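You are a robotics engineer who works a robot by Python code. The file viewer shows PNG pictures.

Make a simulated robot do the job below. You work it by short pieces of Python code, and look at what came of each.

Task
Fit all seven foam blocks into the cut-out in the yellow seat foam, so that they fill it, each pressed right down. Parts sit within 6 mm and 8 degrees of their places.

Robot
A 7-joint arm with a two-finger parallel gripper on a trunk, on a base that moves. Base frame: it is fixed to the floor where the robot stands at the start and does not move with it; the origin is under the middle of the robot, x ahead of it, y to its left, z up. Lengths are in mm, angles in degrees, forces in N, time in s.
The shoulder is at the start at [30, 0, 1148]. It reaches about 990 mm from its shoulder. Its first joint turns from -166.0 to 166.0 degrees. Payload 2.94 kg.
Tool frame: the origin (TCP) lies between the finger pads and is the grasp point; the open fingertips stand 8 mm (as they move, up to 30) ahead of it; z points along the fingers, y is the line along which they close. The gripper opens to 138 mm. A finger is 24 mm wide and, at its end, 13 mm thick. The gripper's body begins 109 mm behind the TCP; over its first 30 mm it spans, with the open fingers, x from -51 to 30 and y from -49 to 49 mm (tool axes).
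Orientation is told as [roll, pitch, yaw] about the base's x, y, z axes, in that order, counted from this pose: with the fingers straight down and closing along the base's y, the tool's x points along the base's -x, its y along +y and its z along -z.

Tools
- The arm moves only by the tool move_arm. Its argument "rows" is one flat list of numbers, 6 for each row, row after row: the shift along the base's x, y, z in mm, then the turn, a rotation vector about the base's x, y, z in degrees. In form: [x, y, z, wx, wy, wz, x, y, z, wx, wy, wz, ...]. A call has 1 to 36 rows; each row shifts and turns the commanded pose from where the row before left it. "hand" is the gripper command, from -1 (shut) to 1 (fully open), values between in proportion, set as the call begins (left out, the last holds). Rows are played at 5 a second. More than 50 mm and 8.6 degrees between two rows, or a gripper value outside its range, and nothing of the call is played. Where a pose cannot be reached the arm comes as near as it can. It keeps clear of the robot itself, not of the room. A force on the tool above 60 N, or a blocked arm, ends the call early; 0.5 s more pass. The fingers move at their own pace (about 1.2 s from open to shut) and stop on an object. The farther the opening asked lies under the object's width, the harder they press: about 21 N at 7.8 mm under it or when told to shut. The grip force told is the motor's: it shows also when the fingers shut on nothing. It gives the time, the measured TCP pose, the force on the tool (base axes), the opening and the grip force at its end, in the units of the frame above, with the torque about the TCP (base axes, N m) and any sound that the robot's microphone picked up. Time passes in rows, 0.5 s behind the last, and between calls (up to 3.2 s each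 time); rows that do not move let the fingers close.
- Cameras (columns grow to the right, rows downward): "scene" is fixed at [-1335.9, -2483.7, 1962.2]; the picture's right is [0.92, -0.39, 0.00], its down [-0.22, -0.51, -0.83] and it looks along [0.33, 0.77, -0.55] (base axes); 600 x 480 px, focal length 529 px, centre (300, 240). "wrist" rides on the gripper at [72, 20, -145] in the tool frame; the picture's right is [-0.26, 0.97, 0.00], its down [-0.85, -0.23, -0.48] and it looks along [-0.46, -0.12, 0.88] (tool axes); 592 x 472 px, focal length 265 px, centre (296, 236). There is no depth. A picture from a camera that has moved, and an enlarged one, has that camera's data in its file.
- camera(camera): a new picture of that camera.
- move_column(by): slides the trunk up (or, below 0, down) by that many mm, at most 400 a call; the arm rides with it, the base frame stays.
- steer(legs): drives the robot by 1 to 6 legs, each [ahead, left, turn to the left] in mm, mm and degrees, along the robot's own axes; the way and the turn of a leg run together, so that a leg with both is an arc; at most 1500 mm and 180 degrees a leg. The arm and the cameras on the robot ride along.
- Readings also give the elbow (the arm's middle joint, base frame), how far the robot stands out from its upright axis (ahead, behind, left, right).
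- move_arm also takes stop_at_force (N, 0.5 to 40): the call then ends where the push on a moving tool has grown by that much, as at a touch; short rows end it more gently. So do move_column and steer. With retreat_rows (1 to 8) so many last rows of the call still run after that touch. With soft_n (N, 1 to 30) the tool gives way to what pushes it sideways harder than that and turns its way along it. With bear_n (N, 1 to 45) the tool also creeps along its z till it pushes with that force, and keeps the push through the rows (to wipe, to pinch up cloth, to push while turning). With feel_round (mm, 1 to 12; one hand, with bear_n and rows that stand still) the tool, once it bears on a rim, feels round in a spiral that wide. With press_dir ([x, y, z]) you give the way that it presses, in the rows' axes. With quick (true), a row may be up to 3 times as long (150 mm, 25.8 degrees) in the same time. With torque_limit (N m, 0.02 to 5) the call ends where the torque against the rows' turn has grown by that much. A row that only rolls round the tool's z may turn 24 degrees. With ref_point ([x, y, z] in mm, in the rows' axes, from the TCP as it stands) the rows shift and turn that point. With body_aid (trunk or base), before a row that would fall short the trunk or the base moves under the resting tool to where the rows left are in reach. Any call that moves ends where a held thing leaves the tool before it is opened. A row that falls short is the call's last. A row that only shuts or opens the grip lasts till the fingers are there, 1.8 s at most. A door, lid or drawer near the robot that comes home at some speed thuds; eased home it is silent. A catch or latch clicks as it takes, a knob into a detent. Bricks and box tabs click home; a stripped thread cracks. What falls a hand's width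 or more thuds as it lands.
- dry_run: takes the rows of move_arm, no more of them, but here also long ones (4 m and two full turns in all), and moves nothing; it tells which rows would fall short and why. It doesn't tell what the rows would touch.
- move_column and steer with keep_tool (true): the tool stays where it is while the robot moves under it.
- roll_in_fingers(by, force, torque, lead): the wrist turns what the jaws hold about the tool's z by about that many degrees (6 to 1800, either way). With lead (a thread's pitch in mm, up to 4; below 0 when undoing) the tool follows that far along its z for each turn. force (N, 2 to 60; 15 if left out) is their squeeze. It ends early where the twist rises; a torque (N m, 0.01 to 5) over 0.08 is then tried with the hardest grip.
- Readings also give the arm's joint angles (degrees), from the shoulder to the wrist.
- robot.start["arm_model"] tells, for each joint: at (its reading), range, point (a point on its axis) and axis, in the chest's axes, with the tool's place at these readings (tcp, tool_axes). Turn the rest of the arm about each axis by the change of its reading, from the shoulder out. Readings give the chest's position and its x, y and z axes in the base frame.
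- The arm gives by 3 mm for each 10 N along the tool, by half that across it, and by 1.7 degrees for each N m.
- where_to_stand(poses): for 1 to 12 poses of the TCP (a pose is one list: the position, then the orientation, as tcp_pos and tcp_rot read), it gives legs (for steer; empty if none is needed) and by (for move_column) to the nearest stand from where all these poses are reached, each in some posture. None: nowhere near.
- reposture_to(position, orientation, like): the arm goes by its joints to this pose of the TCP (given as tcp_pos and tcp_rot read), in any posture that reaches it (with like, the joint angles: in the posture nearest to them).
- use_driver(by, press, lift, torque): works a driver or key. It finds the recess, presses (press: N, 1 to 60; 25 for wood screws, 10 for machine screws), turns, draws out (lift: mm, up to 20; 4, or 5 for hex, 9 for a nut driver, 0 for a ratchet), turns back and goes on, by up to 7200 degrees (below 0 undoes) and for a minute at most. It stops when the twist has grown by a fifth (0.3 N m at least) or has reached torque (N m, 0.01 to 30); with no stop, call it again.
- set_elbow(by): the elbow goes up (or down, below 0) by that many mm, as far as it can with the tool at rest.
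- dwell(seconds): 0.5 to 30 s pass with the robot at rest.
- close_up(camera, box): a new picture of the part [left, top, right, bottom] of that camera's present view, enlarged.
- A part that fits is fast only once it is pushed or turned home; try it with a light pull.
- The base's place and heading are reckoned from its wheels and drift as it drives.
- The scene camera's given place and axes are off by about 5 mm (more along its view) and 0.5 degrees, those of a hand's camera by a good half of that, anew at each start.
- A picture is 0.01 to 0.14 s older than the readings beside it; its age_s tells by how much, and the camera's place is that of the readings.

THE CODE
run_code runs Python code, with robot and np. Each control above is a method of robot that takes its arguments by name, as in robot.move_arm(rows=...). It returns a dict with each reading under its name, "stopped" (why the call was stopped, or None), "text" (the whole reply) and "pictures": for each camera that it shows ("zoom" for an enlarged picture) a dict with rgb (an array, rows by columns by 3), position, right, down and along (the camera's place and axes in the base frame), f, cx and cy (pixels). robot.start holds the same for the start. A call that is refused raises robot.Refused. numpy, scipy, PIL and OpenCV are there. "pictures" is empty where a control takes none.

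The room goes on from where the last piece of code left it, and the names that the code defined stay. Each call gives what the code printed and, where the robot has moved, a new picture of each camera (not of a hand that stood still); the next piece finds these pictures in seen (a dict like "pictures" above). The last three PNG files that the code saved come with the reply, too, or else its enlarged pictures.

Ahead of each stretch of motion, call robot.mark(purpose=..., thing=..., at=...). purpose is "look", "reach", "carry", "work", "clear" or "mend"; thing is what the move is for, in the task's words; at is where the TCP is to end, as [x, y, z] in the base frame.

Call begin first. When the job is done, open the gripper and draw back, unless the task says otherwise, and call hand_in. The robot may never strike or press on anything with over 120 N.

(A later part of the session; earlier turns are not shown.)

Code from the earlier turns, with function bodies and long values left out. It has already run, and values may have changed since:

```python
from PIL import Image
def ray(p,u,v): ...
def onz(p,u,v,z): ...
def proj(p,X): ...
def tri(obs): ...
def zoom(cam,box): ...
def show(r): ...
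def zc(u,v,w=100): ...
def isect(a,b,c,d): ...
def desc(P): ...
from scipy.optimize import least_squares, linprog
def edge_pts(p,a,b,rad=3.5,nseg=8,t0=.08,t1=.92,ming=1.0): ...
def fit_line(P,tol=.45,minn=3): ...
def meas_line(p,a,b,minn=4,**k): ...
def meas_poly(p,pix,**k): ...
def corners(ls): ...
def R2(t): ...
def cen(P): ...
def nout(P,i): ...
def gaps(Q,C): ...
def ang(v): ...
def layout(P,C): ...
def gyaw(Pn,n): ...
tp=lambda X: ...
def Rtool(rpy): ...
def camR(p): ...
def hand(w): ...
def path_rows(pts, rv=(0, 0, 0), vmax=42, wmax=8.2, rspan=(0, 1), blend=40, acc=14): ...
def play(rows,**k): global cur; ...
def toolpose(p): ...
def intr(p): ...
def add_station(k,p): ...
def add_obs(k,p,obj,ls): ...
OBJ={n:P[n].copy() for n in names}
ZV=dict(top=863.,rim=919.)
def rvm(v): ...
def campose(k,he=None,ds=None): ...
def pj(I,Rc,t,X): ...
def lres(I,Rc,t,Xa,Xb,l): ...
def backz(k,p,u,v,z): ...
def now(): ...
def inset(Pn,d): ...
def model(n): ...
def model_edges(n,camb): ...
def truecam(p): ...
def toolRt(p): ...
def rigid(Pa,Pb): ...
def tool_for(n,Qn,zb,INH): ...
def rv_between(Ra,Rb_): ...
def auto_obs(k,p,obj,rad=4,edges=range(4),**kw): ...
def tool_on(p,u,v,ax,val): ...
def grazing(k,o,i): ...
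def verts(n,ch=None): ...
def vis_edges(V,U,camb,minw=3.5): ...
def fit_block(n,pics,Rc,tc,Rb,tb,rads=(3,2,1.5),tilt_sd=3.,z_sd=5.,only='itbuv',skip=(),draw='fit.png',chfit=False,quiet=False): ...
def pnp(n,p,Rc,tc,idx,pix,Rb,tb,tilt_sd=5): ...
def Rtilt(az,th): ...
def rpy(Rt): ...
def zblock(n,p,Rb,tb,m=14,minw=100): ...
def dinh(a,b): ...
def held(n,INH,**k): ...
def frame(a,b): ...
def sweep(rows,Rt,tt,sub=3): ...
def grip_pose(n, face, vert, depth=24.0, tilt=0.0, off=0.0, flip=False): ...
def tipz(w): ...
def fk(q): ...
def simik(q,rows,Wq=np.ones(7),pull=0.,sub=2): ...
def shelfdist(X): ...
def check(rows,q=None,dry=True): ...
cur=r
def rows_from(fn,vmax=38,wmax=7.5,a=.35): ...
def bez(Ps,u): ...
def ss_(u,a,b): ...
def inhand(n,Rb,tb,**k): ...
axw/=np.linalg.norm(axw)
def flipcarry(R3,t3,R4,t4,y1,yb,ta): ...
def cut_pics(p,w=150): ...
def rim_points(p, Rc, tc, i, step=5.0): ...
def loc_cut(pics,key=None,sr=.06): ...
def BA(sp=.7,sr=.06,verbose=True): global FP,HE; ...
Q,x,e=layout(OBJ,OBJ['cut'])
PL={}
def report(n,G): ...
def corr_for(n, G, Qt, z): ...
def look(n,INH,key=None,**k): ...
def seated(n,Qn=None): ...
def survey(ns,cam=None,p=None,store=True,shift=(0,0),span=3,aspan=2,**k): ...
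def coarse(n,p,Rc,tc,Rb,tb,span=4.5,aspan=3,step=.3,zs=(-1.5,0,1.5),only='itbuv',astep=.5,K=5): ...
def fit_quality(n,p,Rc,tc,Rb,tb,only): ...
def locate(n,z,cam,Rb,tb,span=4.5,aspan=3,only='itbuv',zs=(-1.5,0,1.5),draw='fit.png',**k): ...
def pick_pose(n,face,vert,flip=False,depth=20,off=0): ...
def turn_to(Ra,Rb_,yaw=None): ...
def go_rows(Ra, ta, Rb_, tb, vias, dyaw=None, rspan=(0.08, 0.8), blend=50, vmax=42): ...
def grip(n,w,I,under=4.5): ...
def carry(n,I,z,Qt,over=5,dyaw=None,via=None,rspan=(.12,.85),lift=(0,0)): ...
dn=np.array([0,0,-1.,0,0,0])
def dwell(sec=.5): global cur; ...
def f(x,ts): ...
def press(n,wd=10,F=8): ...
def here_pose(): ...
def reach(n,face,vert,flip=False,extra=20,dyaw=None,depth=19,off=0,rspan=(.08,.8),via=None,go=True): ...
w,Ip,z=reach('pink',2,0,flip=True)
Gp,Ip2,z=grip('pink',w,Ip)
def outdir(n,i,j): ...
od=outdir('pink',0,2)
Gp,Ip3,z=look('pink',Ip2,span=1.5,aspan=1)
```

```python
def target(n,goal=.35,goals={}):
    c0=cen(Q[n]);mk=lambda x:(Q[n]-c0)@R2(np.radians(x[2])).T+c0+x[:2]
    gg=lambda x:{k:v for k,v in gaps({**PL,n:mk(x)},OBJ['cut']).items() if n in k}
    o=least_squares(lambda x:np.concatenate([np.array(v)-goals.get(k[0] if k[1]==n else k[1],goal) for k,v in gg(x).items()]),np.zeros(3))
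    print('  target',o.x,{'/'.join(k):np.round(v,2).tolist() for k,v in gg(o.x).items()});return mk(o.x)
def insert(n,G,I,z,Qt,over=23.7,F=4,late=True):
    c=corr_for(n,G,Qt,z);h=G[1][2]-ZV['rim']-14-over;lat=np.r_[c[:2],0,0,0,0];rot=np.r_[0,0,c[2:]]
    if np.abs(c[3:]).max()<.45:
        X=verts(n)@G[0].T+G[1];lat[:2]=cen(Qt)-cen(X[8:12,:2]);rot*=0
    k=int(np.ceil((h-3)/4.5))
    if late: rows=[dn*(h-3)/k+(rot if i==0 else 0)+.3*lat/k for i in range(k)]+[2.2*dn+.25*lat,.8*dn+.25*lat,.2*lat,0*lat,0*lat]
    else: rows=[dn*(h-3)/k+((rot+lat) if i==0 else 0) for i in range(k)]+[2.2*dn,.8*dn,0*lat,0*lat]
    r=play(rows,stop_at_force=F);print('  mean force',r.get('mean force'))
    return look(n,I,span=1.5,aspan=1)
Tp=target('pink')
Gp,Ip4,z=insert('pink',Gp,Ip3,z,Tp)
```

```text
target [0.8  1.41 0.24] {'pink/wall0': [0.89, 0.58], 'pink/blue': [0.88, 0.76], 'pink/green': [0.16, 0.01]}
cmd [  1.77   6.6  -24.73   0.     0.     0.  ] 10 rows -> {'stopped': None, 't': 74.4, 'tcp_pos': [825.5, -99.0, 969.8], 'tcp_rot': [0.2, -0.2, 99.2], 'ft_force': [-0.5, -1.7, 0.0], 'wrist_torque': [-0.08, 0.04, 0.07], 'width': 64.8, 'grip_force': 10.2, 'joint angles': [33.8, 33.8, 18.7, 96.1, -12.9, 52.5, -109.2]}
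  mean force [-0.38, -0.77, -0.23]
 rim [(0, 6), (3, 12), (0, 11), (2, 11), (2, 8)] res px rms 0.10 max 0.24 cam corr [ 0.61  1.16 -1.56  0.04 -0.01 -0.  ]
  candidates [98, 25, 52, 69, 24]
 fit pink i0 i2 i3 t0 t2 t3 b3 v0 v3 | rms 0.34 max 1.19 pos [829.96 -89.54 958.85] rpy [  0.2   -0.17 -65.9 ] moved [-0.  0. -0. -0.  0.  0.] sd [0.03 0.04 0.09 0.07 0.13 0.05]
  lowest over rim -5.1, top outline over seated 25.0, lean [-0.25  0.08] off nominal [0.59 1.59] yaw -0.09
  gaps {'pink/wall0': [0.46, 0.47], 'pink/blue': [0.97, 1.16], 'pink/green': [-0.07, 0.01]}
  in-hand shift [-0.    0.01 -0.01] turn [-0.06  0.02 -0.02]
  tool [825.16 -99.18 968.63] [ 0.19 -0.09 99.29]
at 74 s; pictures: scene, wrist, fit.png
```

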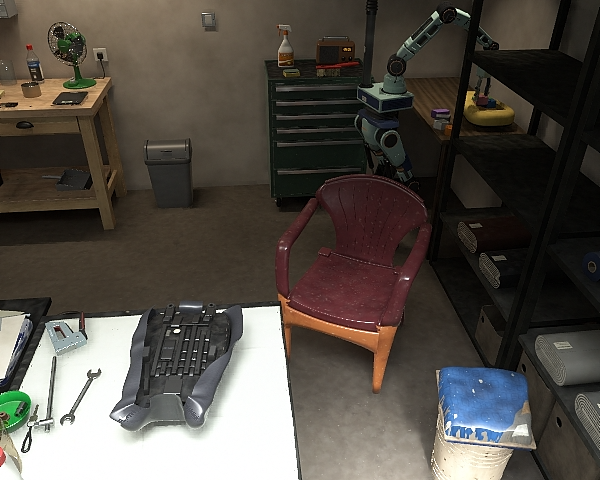

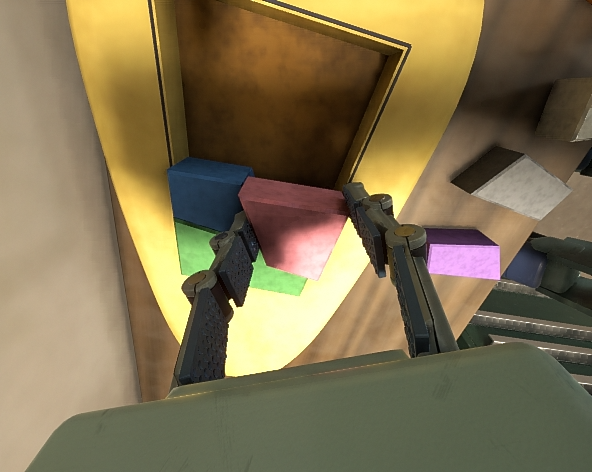

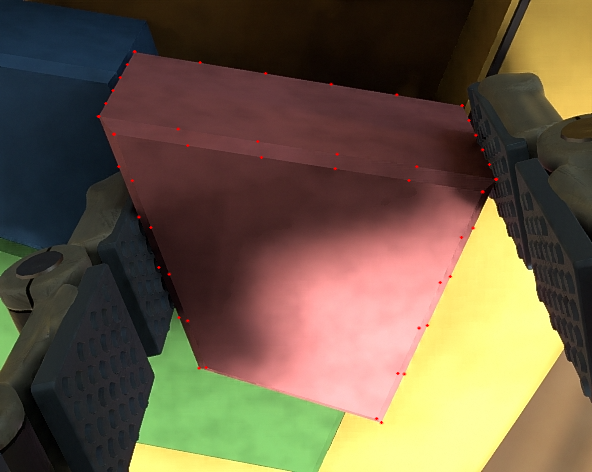

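```python
def release(n,w,z,Qt):
    tt=toolRt(z)[1];robot.mark(purpose='clear',thing=n+' foam block',at=(tt+[0,0,6]).tolist())
    r=play([[0]*6]*3+[[0,0,3,0,0,0]]*2,hand=hand(w+5))
    PL[n]=Qt.copy();return survey([n],span=3.6,aspan=3,tilt_sd=2)[n]
G=release('pink',w,z,Tp)
```

```text
cmd [0. 0. 6. 0. 0. 0.] 5 rows -> {'stopped': None, 't': 76.1, 'tcp_pos': [825.3, -97.6, 975.1], 'tcp_rot': [0.2, -0.1, 99.2], 'ft_force': [0.5, -0.1, 0.3], 'wrist_torque': [0.01, 0.03, 0.02], 'width': 69.0, 'grip_force': 0.0, 'joint angles': [33.8, 33.3, 18.9, 95.9, -12.8, 53.3, -109.3]}
 rim [(0, 6), (3, 12), (0, 15), (2, 11), (2, 7)] res px rms 0.10 max 0.21 cam corr [ 0.52  0.53 -1.39  0.01 -0.02  0.05]
  candidates [96, 85, 85, 82, 45]
 fit pink i0 i1 i2 i3 t0 t1 t2 t3 | rms 0.09 max 0.18 pos [829.77 -90.02 933.95] rpy [  0.01  -0.17 -65.88] moved [-0.  0. -0. -0. -0. -0.] sd [0.03 0.06 0.13 0.12 0.21 0.06]
  lowest over rim -30.0, top outline over seated 0.1, lean [-0.08  0.15] off nominal [0.27 1.06] yaw -0.07
  gaps {'pink/wall0': [0.39, 0.4], 'pink/blue': [1.38, 1.55], 'pink/green': [0.55, 0.62]}
  tool [825.77 -98.47 974.9 ] [ 0.37 -0.09 99.27]
at 76 s; pictures: scene, wrist, s0.png
```

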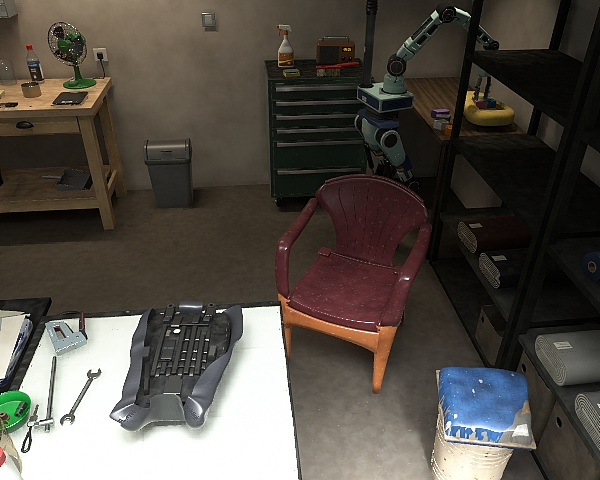

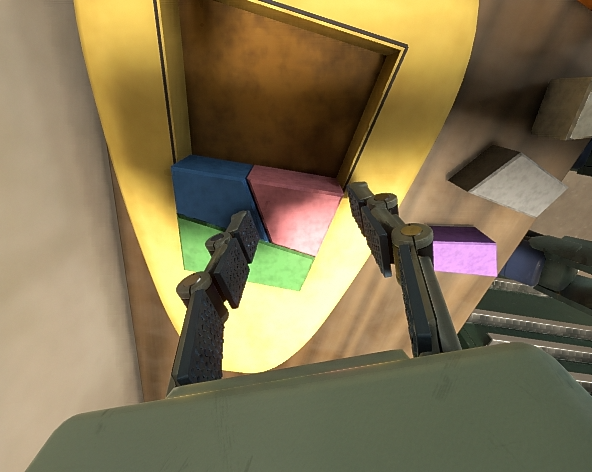

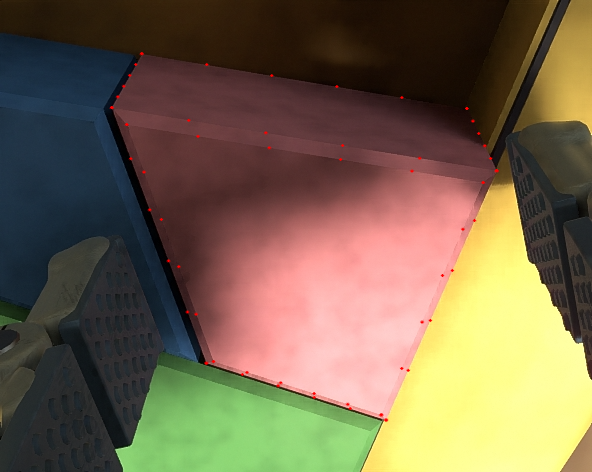

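```python
o=survey(['blue'],cam=survey.cam,p=survey.p,span=1.5,aspan=1,tilt_sd=.5,z_sd=.5)
r=press('pink')
w,Ig,z=reach('grey',2,1,flip=True)
```

```text
candidates [79, 71, 48, 39, 36]
 fit blue i0 i1 i2 i3 t0 t1 t2 t3 | rms 0.12 max 0.27 pos [ 886.24 -106.91  933.53] rpy [ 0.18  0.12 83.82] moved [-0.03 -0.02  0.07 -0.02  0.06  0.01] sd [0.07 0.06 0.18 0.14 0.17 0.07]
  lowest over rim -30.4, top outline over seated -0.3, lean [0.2 0.1] off nominal [0.6  1.52] yaw -0.01
  gaps {'blue/wall2': [0.28, 0.32], 'pink/blue': [1.49, 1.59], 'blue/green': [-0.0, 0.02]}
  tool [825.77 -98.47 974.9 ] [ 0.37 -0.09 99.27]
cmd [  3.99   8.46 -16.59   0.     0.     0.  ] 9 rows -> {'stopped': "stopped in row 9: the force on the tool changed by as much as was asked; the commanded pose now lies on the row's line, as far along as the tool got", 't': 78.5, 'tcp_pos': [829.9, -88.0, 966.5], 'tcp_rot': [0.2, -0.1, 99.2], 'ft_force': [0.0, -0.1, 1.6], 'wrist_torque': [-0.01, -0.06, -0.01], 'width': 9.5, 'grip_force': 0.1, 'joint angles': [32.6, 34.3, 18.7, 96.1, -13.2, 52.1, -107.9]}
grey w 78.7 yaw 39.7 place yaw 50.0 tcp [604.56 -59.34 870.77] com in tool [ 4.01 -4.24  8.18]
  check: shelf arm 215 hand 186, over table 160, wall 194 end q [ 33.  22.   6. 142.  -8.  16. -59.] elbow [ 483.  -12. 1468.] max step 8.0 every row is in reach
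cmd [ 0.  0. 10.  0.  0.  0.] 1 rows -> {'stopped': None, 't': 79.1, 'tcp_pos': [829.4, -88.4, 975.1], 'tcp_rot': [0.2, -0.1, 99.2], 'ft_force': [0.5, -0.3, 0.1], 'wrist_torque': [0.01, -0.01, -0.02], 'width': 9.5, 'grip_force': 0.1, 'joint angles': [32.8, 33.4, 19.0, 95.8, -12.9, 53.2, -108.1]}
cmd [-225.06   30.51 -104.51   -0.25   -0.06  -59.64] 13 rows -> {'stopped': None, 't': 82.0, 'tcp_pos': [605.3, -60.7, 869.7], 'tcp_rot': [0.3, -0.2, 39.7], 'ft_force': [-0.6, 0.2, -1.0], 'wrist_torque': [-0.07, -0.01, -0.03], 'width': 98.8, 'grip_force': 0.0, 'joint angles': [33.0, 22.3, 5.8, 141.5, -6.7, 16.6, -60.8]}
  candidates [130, 105, 41, 61, 47]
 fit grey i0 i1 i2 i3 t0 t1 t2 t3 b3 v0 v3 | rms 0.12 max 0.25 pos [602.46 -64.91 862.12] rpy [-0.09 -0.05 -0.12] moved [ 0. -0. -0.  0. -0. -0.] sd [0.03 0.03 0.08 0.08 0.08 0.04]
[[ 37.94  30.33   8.66]
 [  0.23  40.68   8.83]
 [-35.43 -38.11   8.4 ]
 [ 19.54 -38.01   8.25]]
at 82 s; pictures: scene, wrist, s0.png, fit.png
```

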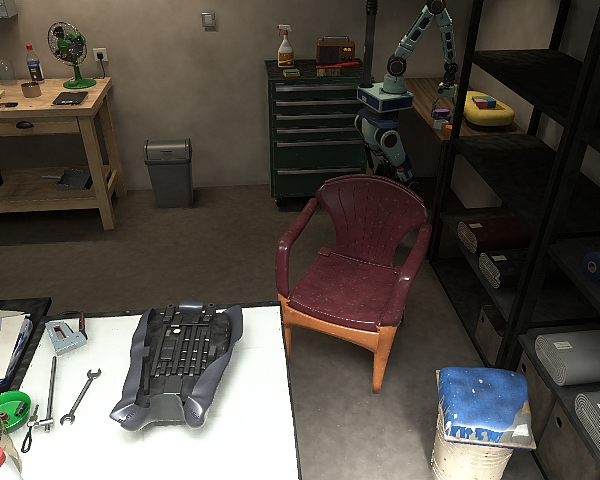

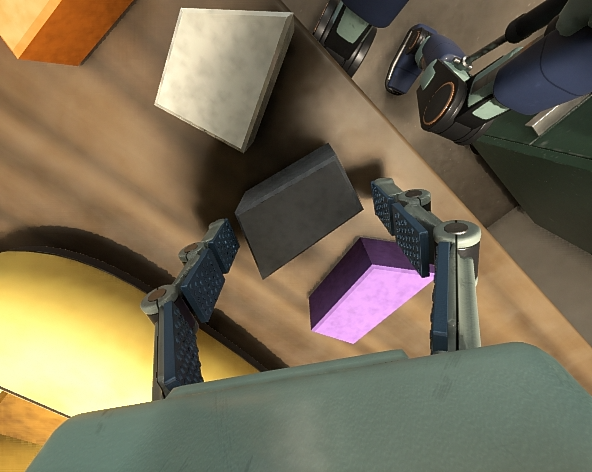

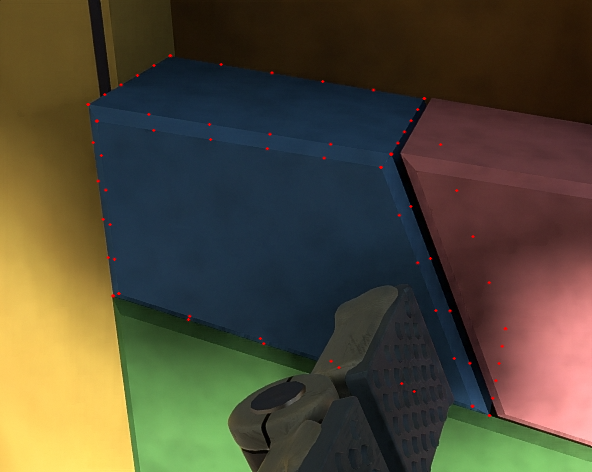

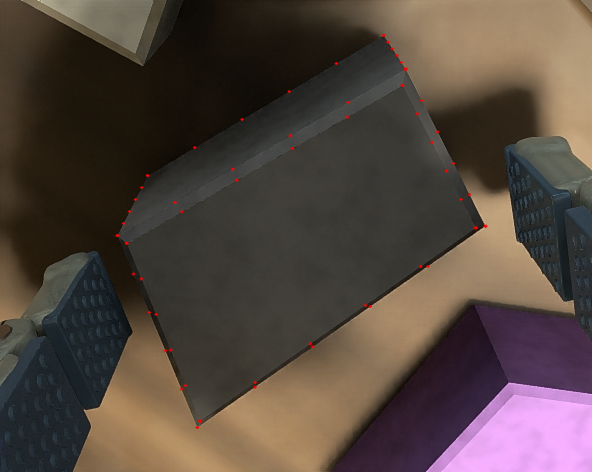

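```python
Gg,Ig2,z=grip('grey',w,Ig)
Tg=target('grey',.3)
carry('grey',Ig2,z,Tg+4.5*outdir('grey',0,1),over=22)
Gg,Ig3,z=look('grey',Ig2,span=1.5,aspan=1)
```

```text
cmd [0. 0. 0. 0. 0. 0.] 1 rows -> {'stopped': None, 't': 83.1, 'tcp_pos': [605.2, -60.7, 870.0], 'tcp_rot': [0.3, -0.2, 39.7], 'ft_force': [-0.3, -0.3, 0.0], 'wrist_torque': [-0.01, -0.01, 0.02], 'width': 79.0, 'grip_force': 10.6, 'joint angles': [33.1, 22.2, 5.8, 141.5, -6.7, 16.7, -60.9]}
  candidates [127, 111, 108, 68, 45]
 fit grey i0 i1 i2 i3 t0 t1 t2 t3 b3 v0 v3 | rms 0.13 max 0.23 pos [603.24 -65.63 862.37] rpy [-0.09  0.03 -0.11] moved [ 0. -0. -0.  0.  0. -0.] sd [0.03 0.03 0.09 0.08 0.08 0.04]
  in-hand shift [-0.24 -1.13  0.13] turn [-0.04  0.05 -0.02]
  tool [603.82 -59.96 871.06] [ 0.29 -0.13 39.63]
[[37.7107714113103, 29.190590547356294, 8.738842704865528], [0.00768811052305729, 39.55829022770996, 8.934312285831686], [-35.67917382548466, -39.2248484916617, 8.5859688631824], [19.290310597925753, -39.14549996324296, 8.392458185213114]]
  target [0.63 2.06 0.13] {'grey/wall0': [0.34, 0.26], 'pink/grey': [0.0, 0.29], 'blue.v/grey': [0.61]}
  check: shelf arm 199 hand 167, over table 165, wall 187 end q [ 32.  33.  11.  92.  -7.  56. -69.] elbow [ 533.  -35. 1432.] max step 7.6 every row is in reach
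  to [ 825.04 -134.41  994.51] [ 0.34 -0.2  50.17]
cmd [220.53 -74.08 123.98   0.09  -0.01  10.54] 13 rows -> {'stopped': None, 't': 86.2, 'tcp_pos': [825.9, -134.5, 995.5], 'tcp_rot': [0.2, -0.1, 50.4], 'ft_force': [0.0, -0.2, 0.4], 'wrist_torque': [-0.01, 0.02, -0.03], 'width': 79.0, 'grip_force': 10.8, 'joint angles': [30.8, 32.6, 10.1, 91.8, -6.5, 56.3, -68.9]}
 rim [(0, 11), (3, 17), (2, 12), (3, 6), (0, 11)] res px rms 0.11 max 0.24 cam corr [-0.33  2.39 -1.23  0.01  0.01  0.  ]
  candidates [116, 37, 94, 92, 38]
 fit grey i0 i1 i2 i3 t0 t1 t2 t3 b3 v0 v3 | rms 0.16 max 0.41 pos [ 826.29 -139.33  985.19] rpy [-0.27  0.27 10.71] moved [ 0.   -0.   -0.01  0.    0.   -0.  ] sd [0.03 0.03 0.09 0.08 0.09 0.04]
  lowest over rim 21.2, top outline over seated 51.4, lean [0.21 0.31] off nominal [ 3.17 -1.49] yaw 0.41
  gaps {'grey/wall0': [4.24, 3.97], 'pink/grey': [2.6, 3.23], 'blue.v/grey': [3.2], 'grey.v/blue': [3.07]}
  in-hand shift [ 0.03 -0.   -0.05] turn [-0.05  0.04  0.02]
  tool [ 825.85 -133.63  993.81] [ 0.27  0.13 50.47]
at 86 s; pictures: scene, wrist, fit.png
```

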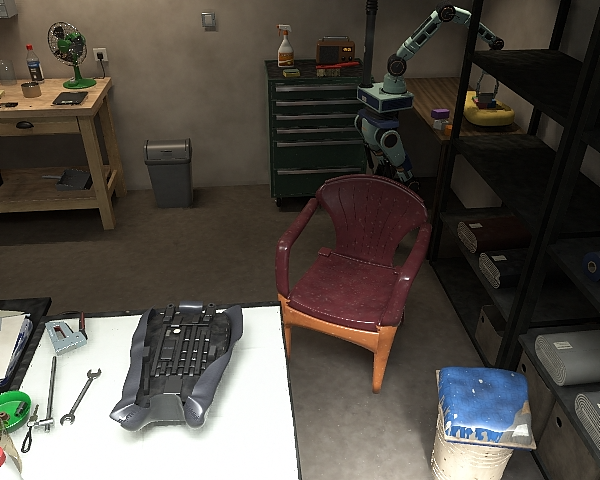

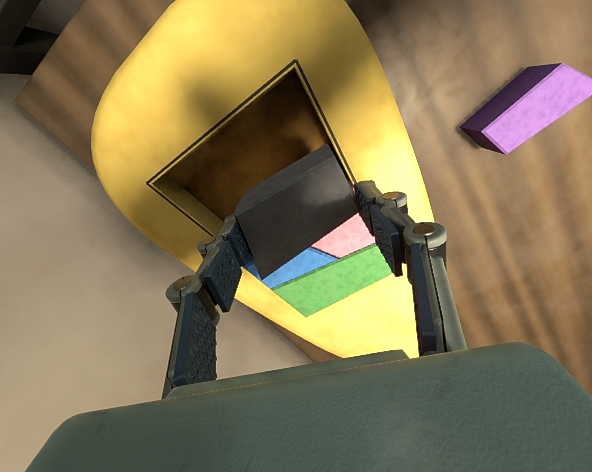

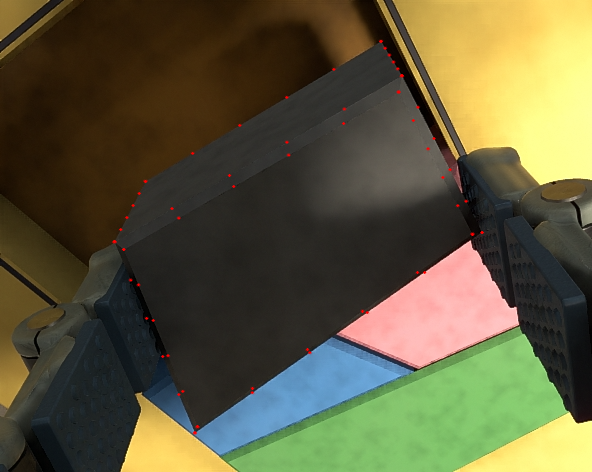

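```python
Gg,Ig4,z=insert('grey',Gg,Ig3,z,Tg,over=22.3)
```

```text
cmd [ -2.54   3.55 -29.08   0.     0.     0.  ] 11 rows -> {'stopped': None, 't': 88.5, 'tcp_pos': [823.9, -128.6, 965.6], 'tcp_rot': [0.2, 0.1, 50.4], 'ft_force': [-0.2, -0.8, -0.5], 'wrist_torque': [0.02, -0.04, -0.03], 'width': 79.0, 'grip_force': 10.7, 'joint angles': [30.3, 34.4, 9.8, 94.2, -7.0, 52.1, -68.1]}
  mean force [0.05, -0.21, -0.05]
 rim [(0, 10), (3, 14), (2, 12), (0, 6), (2, 4), (3, 18)] res px rms 0.79 max 2.04 cam corr [ 0.94  0.59 -0.66 -0.    0.   -0.06]
  candidates [112, 54, 46, 91, 36]
 fit grey i0 i2 i3 t0 t1 t2 t3 b3 v0 v3 | rms 0.16 max 0.38 pos [ 823.78 -135.42  955.87] rpy [-0.27  0.3  10.65] moved [ 0.  0. -0. -0.  0. -0.] sd [0.03 0.03 0.11 0.08 0.12 0.04]
  lowest over rim -8.2, top outline over seated 22.1, lean [0.25 0.32] off nominal [0.63 2.41] yaw 0.35
  gaps {'grey/wall0': [0.28, 0.05], 'pink/grey': [-0.46, 0.09], 'blue.v/grey': [0.14], 'grey.v/blue': [0.05]}
  in-hand shift [ 0.02 -0.02 -0.08] turn [-0.1   0.02 -0.05]
  tool [ 823.29 -129.59  964.41] [ 0.19  0.14 50.36]
at 89 s; pictures: scene, wrist, fit.png
```

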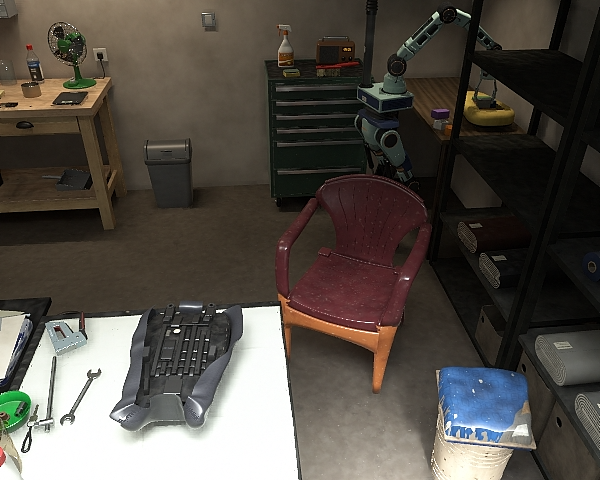

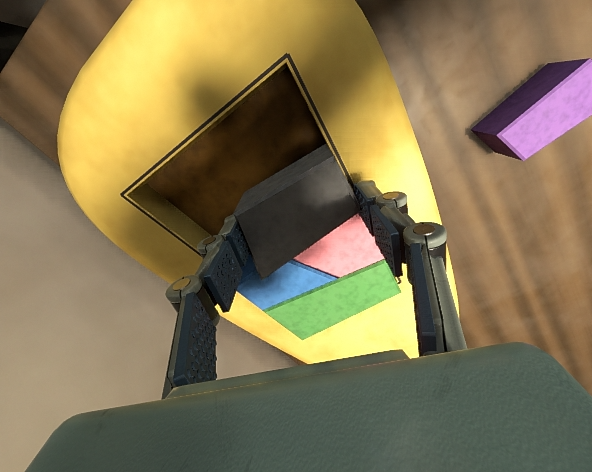

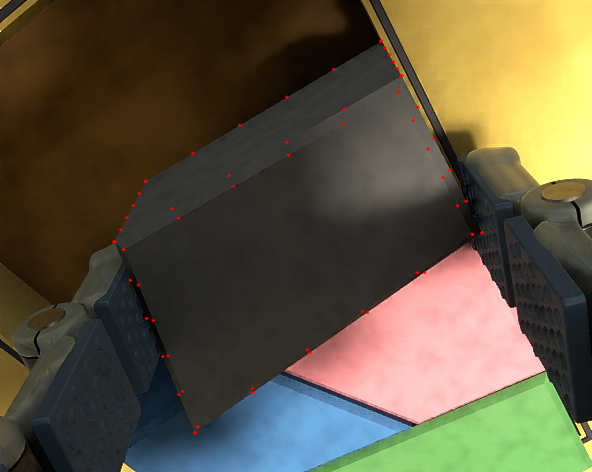

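```python
G=release('grey',w,z,Tg)
o=survey(['pink','blue'],cam=survey.cam,p=survey.p,span=1.5,aspan=1,tilt_sd=.5,z_sd=.3)
```

```text
cmd [0. 0. 6. 0. 0. 0.] 5 rows -> {'stopped': None, 't': 90.0, 'tcp_pos': [823.4, -128.8, 972.3], 'tcp_rot': [0.1, 0.1, 50.4], 'ft_force': [-0.5, -0.4, -0.4], 'wrist_torque': [0.04, 0.01, 0.0], 'width': 84.0, 'grip_force': 0.1, 'joint angles': [30.3, 33.9, 9.8, 94.0, -6.9, 52.9, -68.2]}
 rim [(0, 7), (3, 17), (2, 11), (0, 10), (2, 5), (3, 17)] res px rms 0.14 max 0.34 cam corr [ 0.83 -0.08 -0.97 -0.01 -0.   -0.09]
  candidates [85, 58, 50, 72, 65]
 fit grey i0 i1 i2 i3 t0 t1 t2 t3 | rms 0.13 max 0.33 pos [ 823.66 -135.58  933.94] rpy [ 0.02 -0.01 10.54] moved [ 0.  0. -0. -0. -0. -0.] sd [0.04 0.04 0.13 0.19 0.2  0.05]
  lowest over rim -29.9, top outline over seated 0.1, lean [-0.01 -0.02] off nominal [0.69 2.49] yaw 0.24
  gaps {'grey/wall0': [0.26, 0.1], 'pink/grey': [-0.49, -0.08], 'blue.v/grey': [0.11], 'grey.v/blue': [0.05]}
  tool [ 822.91 -129.43  970.24] [ 0.24  0.09 50.47]
  candidates [65, 46, 32, 14, 52]
 fit pink i0 i2 i3 t0 t2 t3 | rms 0.21 max 0.60 pos [829.86 -89.73 933.87] rpy [  0.18  -0.36 -65.66] moved [-0.01 -0.01  0.   -0.05 -0.05 -0.02] sd [0.06 0.08 0.16 0.2  0.23 0.1 ]
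  lowest over rim -30.2, top outline over seated 0.1, lean [-0.31  0.26] off nominal [0.53 1.27] yaw 0.15
  gaps {'pink/wall0': [0.65, 0.43], 'pink/blue': [1.37, 1.26], 'pink/grey': [-0.14, 0.0], 'pink/green': [0.35, 0.27]}
  candidates [44, 40, 18, 23, 21]
 fit blue i0 i1 t0 t1 | rms 0.29 max 0.67 pos [ 887.   -106.42  932.4 ] rpy [ 0.01 -0.06 83.81] moved [-0.03 -0.01  0.04  0.02  0.01  0.01] sd [0.21 0.12 0.3  0.36 0.44 0.23]
  lowest over rim -31.4, top outline over seated -1.4, lean [ 0.   -0.06] off nominal [1.49 2.12] yaw -0.03
  gaps {'blue/wall2': [-0.48, -0.43], 'pink/blue': [2.4, 2.28], 'blue/green': [-0.95, -0.91], 'blue.v/grey': [0.84], 'grey.v/blue': [0.78]}
  tool [ 822.91 -129.43  970.24] [ 0.24  0.09 50.47]
at 90 s; pictures: scene, wrist, s0.png, s1.png
```

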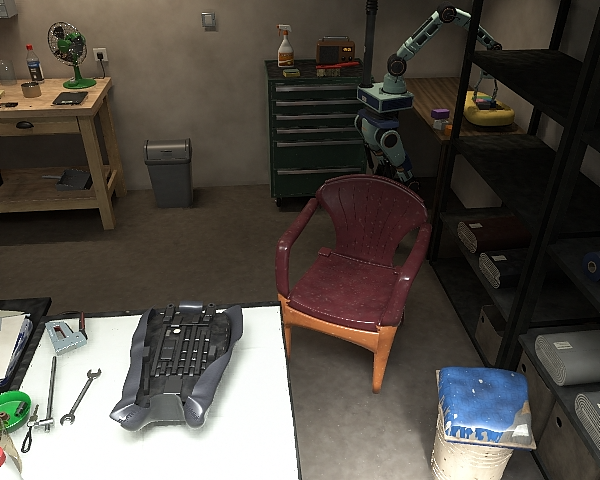

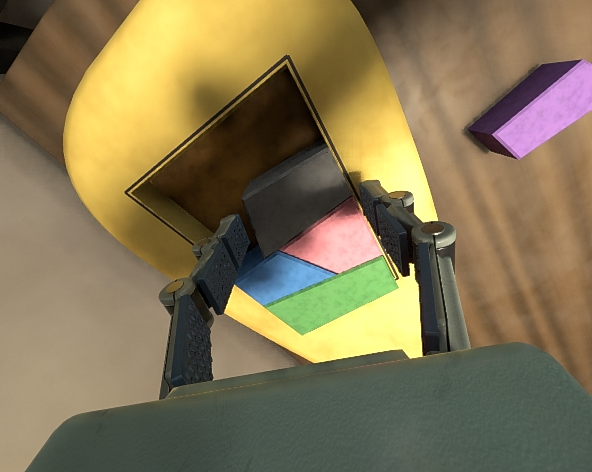

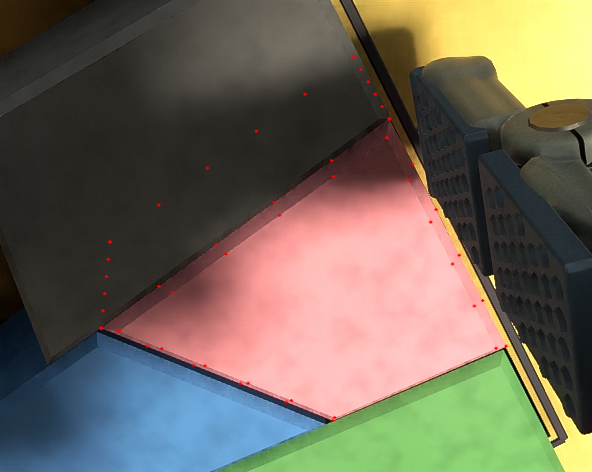

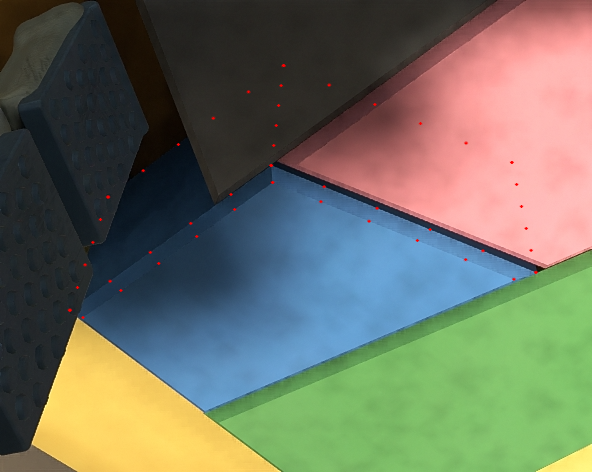

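```python
PL['blue']=Q['blue']+[.6,1.55]
r=press('grey')
for fc,v,fl in[(3,2,True),(2,0,False),(0,3,True)]: reach('orange',fc,v,flip=fl,go=False,via=(620,-175))
```

```text
cmd [  0.76  -6.15 -11.93   0.     0.     0.  ] 9 rows -> {'stopped': "stopped in row 9: the force on the tool changed by as much as was asked; the commanded pose now lies on the row's line, as far along as the tool got", 't': 92.5, 'tcp_pos': [824.1, -135.8, 965.5], 'tcp_rot': [0.2, 0.0, 50.4], 'ft_force': [-0.4, 0.2, -0.1], 'wrist_torque': [0.01, -0.03, -0.02], 'width': 10.3, 'grip_force': 0.1, 'joint angles': [30.8, 34.8, 9.7, 93.4, -7.0, 52.5, -68.8]}
orange w 59.3 yaw 46.7 place yaw -24.9 tcp [ 549.78 -212.03  873.28] com in tool [17.74 -4.1  10.69]
  check: shelf arm 55 hand 25, over table 164, wall 188 end q [ 56.  26.   2. 131.  -2.  23. -99.] elbow [ 448.  -81. 1455.] max step 6.7 every row is in reach
orange w 63.1 yaw -30.0 place yaw -101.5 tcp [ 552.25 -242.02  873.  ] com in tool [17.23  6.53 10.41]
  check: shelf arm 26 hand 19, over table 163, wall 188 end q [ 49.  29.  -8. 126.   9.  25. -34.] elbow [ 470.  -81. 1446.] max step 6.5 every row is in reach
orange w 62.6 yaw -58.5 place yaw -130.0 tcp [ 554.28 -238.53  873.03] com in tool [16.34 -6.04 10.45]
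  check: shelf arm 30 hand 14, over table 164, wall 188 end q [ 45.  29. -12. 127.  13.  26.  -9.] elbow [ 479.  -73. 1446.] max step 5.8 every row is in reach
at 92 s; pictures: scene, wrist
```

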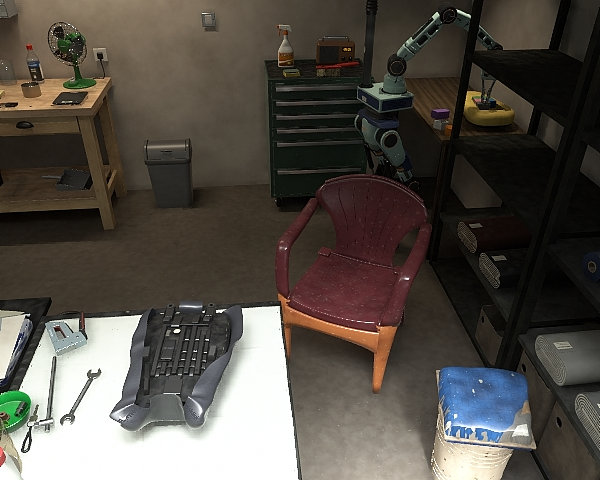

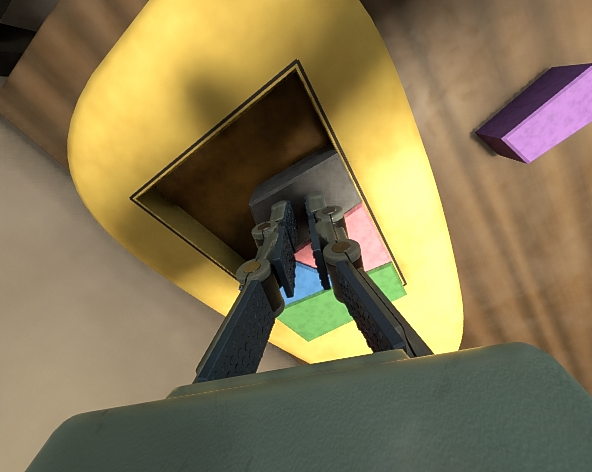

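```python
w,Io,z=reach('orange',3,2,flip=True,extra=18,via=(620,-175))
S9=zoom('scene',[410,70,490,134]);Image.fromarray(S9['rgb']).save('a.png')
```

```text
orange w 59.3 yaw 46.7 place yaw -24.9 tcp [ 549.78 -212.03  873.28] com in tool [17.74 -4.1  10.69]
  check: shelf arm 55 hand 25, over table 164, wall 188 end q [ 56.  26.   2. 131.  -2.  23. -99.] elbow [ 448.  -81. 1455.] max step 6.7 every row is in reach
cmd [ 0.  0. 10.  0.  0.  0.] 1 rows -> {'stopped': None, 't': 93.0, 'tcp_pos': [825.1, -134.6, 976.4], 'tcp_rot': [0.2, 0.0, 50.4], 'ft_force': [-0.1, 0.2, -0.1], 'wrist_torque': [-0.02, 0.0, -0.03], 'width': 10.3, 'grip_force': 0.1, 'joint angles': [30.9, 34.0, 9.8, 93.1, -6.8, 53.7, -68.9]}
cmd [-274.11  -75.69 -101.5    -0.04   -0.24   -3.79] 13 rows -> {'stopped': None, 't': 96.0, 'tcp_pos': [551.1, -209.1, 873.4], 'tcp_rot': [0.3, -0.3, 46.5], 'ft_force': [0.8, 0.3, -0.5], 'wrist_torque': [-0.01, -0.02, 0.02], 'width': 77.4, 'grip_force': 0.0, 'joint angles': [55.6, 26.6, 1.8, 130.8, -1.2, 23.0, -99.4]}
  candidates [130, 43, 38, 36, 33]
 fit orange i0 i1 i2 i3 t0 t1 t2 t3 b0 v0 v1 | rms 0.14 max 0.31 pos [ 538.77 -228.07  862.32] rpy [-0.14  0.1  -0.07] moved [ 0. -0.  0. -0.  0. -0.] sd [0.02 0.02 0.07 0.08 0.06 0.04]
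[[ 53.17 -28.87  10.67]
 [ 38.78  24.47  11.13]
 [  2.4   30.46  11.45]
 [-11.7  -28.79  11.18]]
at 96 s; pictures: scene, wrist, fit.png, a.png
```

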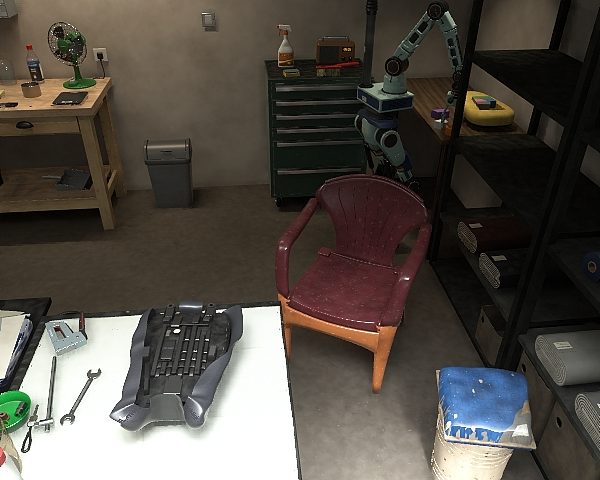

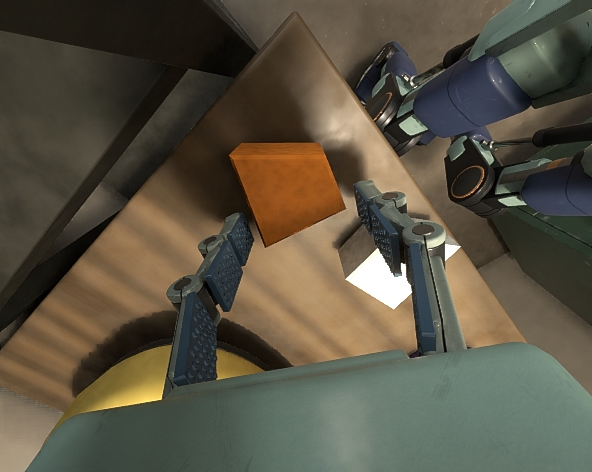

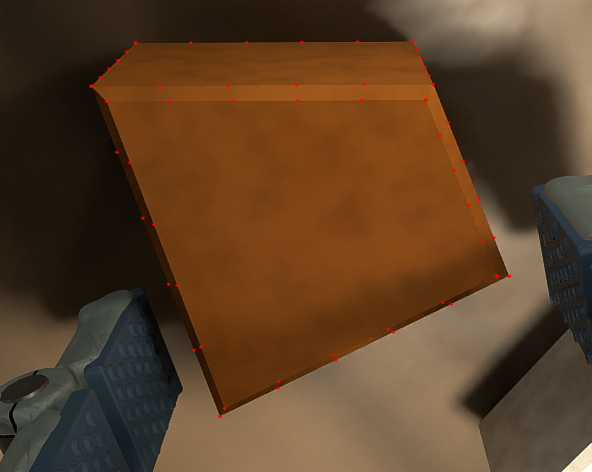

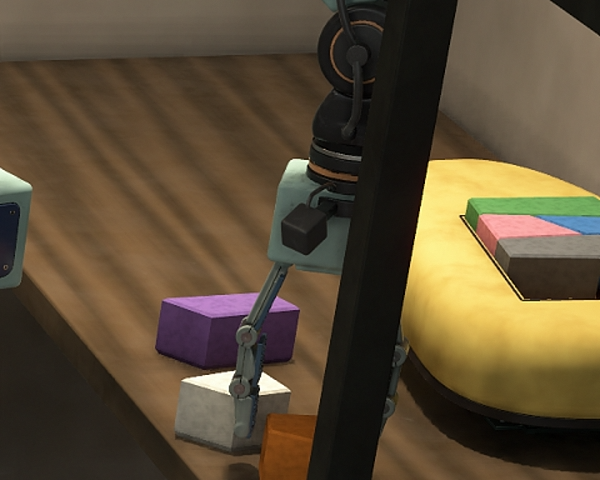

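```python
Go,Io2,z=grip('orange',w,Io)
To=target('orange',.9,goals={'blue':.15})
carry('orange',Io2,z,To+5.5*outdir('orange',0,2),over=22,rspan=(.16,.85),lift=(4,8))
Go,Io3,z=look('orange',Io2,span=1.5,aspan=1)
```

```text
cmd [0. 0. 0. 0. 0. 0.] 1 rows -> {'stopped': None, 't': 97.1, 'tcp_pos': [551.1, -209.1, 873.5], 'tcp_rot': [0.2, -0.3, 46.5], 'ft_force': [0.5, -0.4, -0.1], 'wrist_torque': [-0.01, -0.01, 0.01], 'width': 59.2, 'grip_force': 10.0, 'joint angles': [55.6, 26.6, 1.8, 130.8, -1.2, 22.9, -99.4]}
  candidates [128, 109, 108, 50, 47]
 fit orange i0 i1 i2 i3 t0 t1 t2 t3 b0 v0 v1 | rms 0.14 max 0.32 pos [ 538.91 -228.83  862.6 ] rpy [-0.12  0.01 -0.13] moved [-0. -0.  0.  0.  0. -0.] sd [0.02 0.02 0.07 0.08 0.06 0.04]
  in-hand shift [ 0.48 -0.61 -0.09] turn [ 0.02 -0.1   0.06]
  tool [ 550.24 -211.29  873.72] [ 0.31 -0.26 46.55]
[[53.68012673875408, -29.443081397633307, 10.622190730093049], [39.23803909848961, 23.880028180466237, 11.078553053059258], [2.847274591511539, 29.834898481026443, 11.343426482106436], [-11.186426174099402, -29.436152839836463, 11.021213903693527]]
  target [0.28 2.55 0.13] {'orange/wall2': [0.83, 0.77], 'grey/orange': [0.83, 0.75], 'orange/blue': [0.26, 0.15]}
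  check: shelf arm 55 hand 26, over table 167, wall 108 end q [23. 45. -2. 70.  2. 65. -0.] elbow [ 596.  -33. 1380.] max step 11.7 every row is in reach
  to [ 899.99 -171.04  996.96] [  0.39  -0.35 -24.73]
cmd [349.32  39.15 123.36   0.03  -0.12 -71.28] 17 rows -> {'stopped': None, 't': 101.1, 'tcp_pos': [900.3, -170.6, 996.1], 'tcp_rot': [-0.1, -0.5, -24.6], 'ft_force': [-0.6, -0.8, 1.1], 'wrist_torque': [-0.02, -0.01, 0.02], 'width': 59.2, 'grip_force': 9.8, 'joint angles': [22.3, 44.5, -2.6, 69.8, 1.9, 65.2, -0.3]}
 rim [(3, 18), (0, 10), (3, 9), (0, 3)] res px rms 0.10 max 0.19 cam corr [-0.02 -0.72  0.19 -0.01 -0.03 -0.07]
  candidates [129, 47, 35, 14, 16]
 fit orange i0 i1 i2 i3 t0 t1 t2 t3 b0 v0 v1 | rms 0.13 max 0.26 pos [ 879.51 -165.85  985.54] rpy [ -0.23  -0.41 -71.24] moved [-0.  0.  0. -0. -0. -0.] sd [0.02 0.02 0.07 0.08 0.07 0.04]
  lowest over rim 21.5, top outline over seated 51.7, lean [0.08 0.46] off nominal [-2.41 -2.64] yaw 0.30
  gaps {'orange/wall2': [2.52, 2.29], 'grey/orange': [2.01, 2.09], 'orange/blue': [6.02, 5.81]}
  in-hand shift [-0.03  0.    0.03] turn [-0.05  0.02 -0.02]
  tool [ 899.73 -170.7   996.71] [ -0.11  -0.49 -24.58]
at 101 s; pictures: scene, wrist, fit.png
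```

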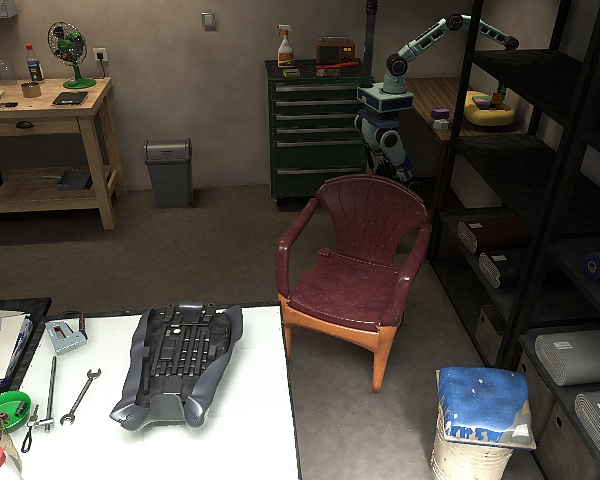

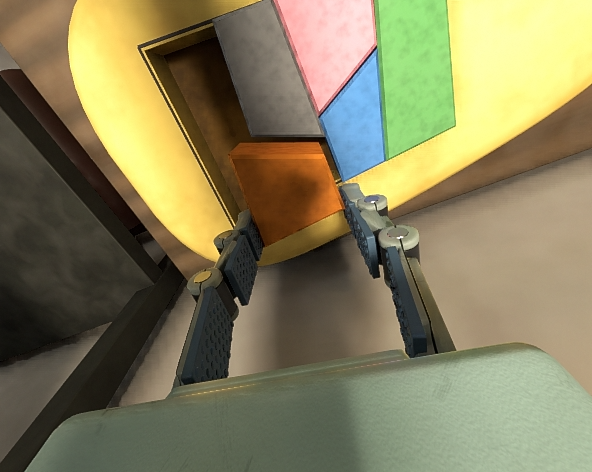

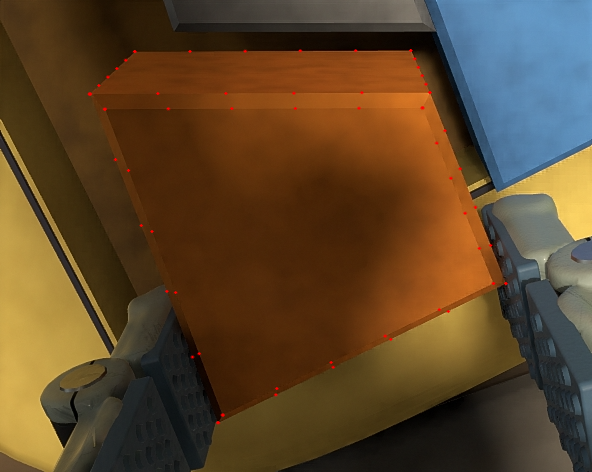

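```python
o=survey(['blue','grey','green'],cam=look.cam,p=look.p,store=False,span=2.4,aspan=1,tilt_sd=.3)
for n in o: print(n,o[n][1]-seated(n)[1])
```

```text
candidates [93, 58, 53, 47, 42]
 fit blue i0 i1 i2 i3 t0 t1 t2 t3 | rms 0.13 max 0.27 pos [ 886.38 -106.69  934.19] rpy [ 0.24  0.04 83.83] moved [-0.   -0.    0.03 -0.01  0.08  0.01] sd [0.05 0.03 0.18 0.24 0.23 0.06]
  lowest over rim -29.7, top outline over seated 0.4, lean [0.24 0.01] off nominal [0.71 1.79] yaw 0.00
  gaps {'blue/wall2': [0.23, 0.26], 'pink/blue': [1.55, 1.46], 'blue/green': [-0.29, -0.28], 'blue.v/grey': [0.31], 'grey.v/blue': [0.25]}
  candidates [78, 45, 47, 30, 40]
 fit grey i0 i1 i2 i3 t0 t1 t2 t3 | rms 0.38 max 1.02 pos [ 823.89 -135.4   934.3 ] rpy [ 0.    0.02 10.54] moved [ 0.02 -0.02 -0.13 -0.05  0.06 -0.01] sd [0.04 0.03 0.15 0.24 0.25 0.04]
  lowest over rim -29.5, top outline over seated 0.5, lean [0.02 0.  ] off nominal [0.89 2.65] yaw 0.24
  gaps {'grey/wall0': [0.38, 0.22], 'pink/grey': [-0.25, -0.11], 'blue.v/grey': [-0.17], 'grey.v/blue': [-0.23]}
  candidates [57, 38, 48, 47, 20]
 fit green i0 i1 i2 t0 t1 t2 | rms 0.08 max 0.11 pos [878.38 -56.53 933.96] rpy [  -0.06    0.06 -102.76] moved [ 0.02  0.   -0.02  0.03  0.02  0.01] sd [0.16 0.08 0.33 0.26 0.19 0.09]
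  lowest over rim -29.9, top outline over seated 0.2, lean [ 0.05 -0.07] off nominal [0.97 0.62] yaw -0.01
  gaps {'green/wall1': [-0.3, -0.32], 'green/wall2': [-0.21, -0.19], 'green/wall0': [1.23, 1.26], 'pink/green': [0.75, 0.66], 'blue/green': [0.43, 0.42]}
  tool [ 899.73 -170.7   996.71] [ -0.11  -0.46 -24.51]
blue [0.28 0.25 0.38]
grey [0.23 0.18 0.49]
green [0.83 0.05 0.15]
at 101 s; pictures: s0.png, s1.png, s2.png
```

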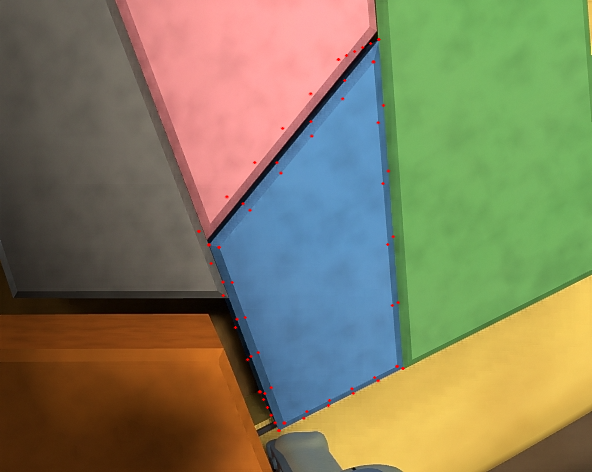

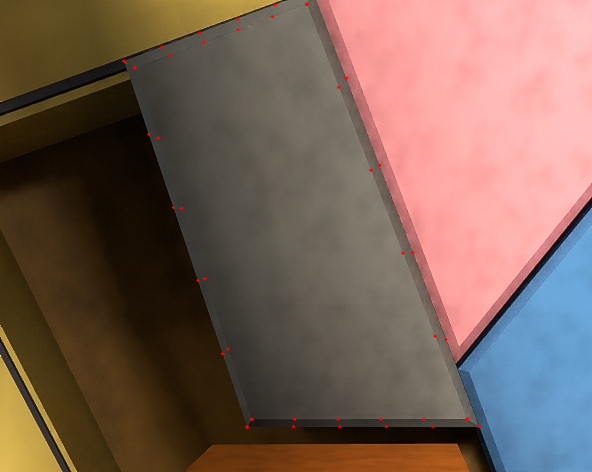

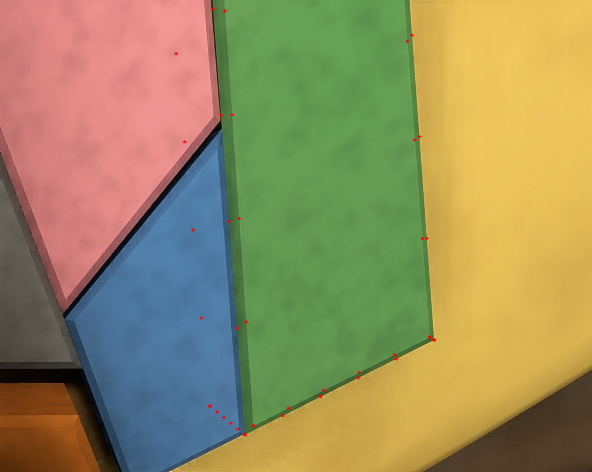

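```python
Go=(Go[0],Go[1]-[.25,.2,.4])
Go,Io4,z=insert('orange',Go,Io3,z,To,over=22.2)
```

```text
cmd [  2.86   4.91 -29.13   0.46  -0.08  -0.17] 11 rows -> {'stopped': None, 't': 103.5, 'tcp_pos': [901.5, -168.4, 967.6], 'tcp_rot': [0.4, -0.5, -25.2], 'ft_force': [-0.1, -0.3, -2.0], 'wrist_torque': [0.0, 0.02, 0.0], 'width': 59.2, 'grip_force': 10.0, 'joint angles': [22.3, 46.4, -2.5, 71.3, 2.5, 61.8, 0.0]}
  mean force [0.43, 0.01, 0.05]
 rim [(3, 11), (0, 6), (3, 8), (0, 5)] res px rms 0.14 max 0.26 cam corr [ 0.95 -0.05 -0.31  0.   -0.05  0.01]
  candidates [103, 47, 41, 27, 44]
 fit orange i0 i1 i2 i3 t0 t1 t2 t3 v0 v1 | rms 0.21 max 0.52 pos [ 881.67 -162.22  956.96] rpy [  0.15   0.13 -71.81] moved [-0.02  0.02  0.07  0.26  0.05  0.04] sd [0.03 0.02 0.08 0.1  0.09 0.05]
  lowest over rim -6.9, top outline over seated 23.1, lean [-0.1  -0.17] off nominal [-0.13  1.43] yaw -0.27
  gaps {'orange/wall2': [0.81, 1.18], 'grey/orange': [1.39, 0.93], 'orange/blue': [1.34, 1.5]}
  in-hand shift [ 0.03  0.   -0.05] turn [-0.1  -0.03  0.02]
  tool [ 901.72 -167.5   968.05] [  0.44  -0.36 -25.14]
at 104 s; pictures: scene, wrist, fit.png
```

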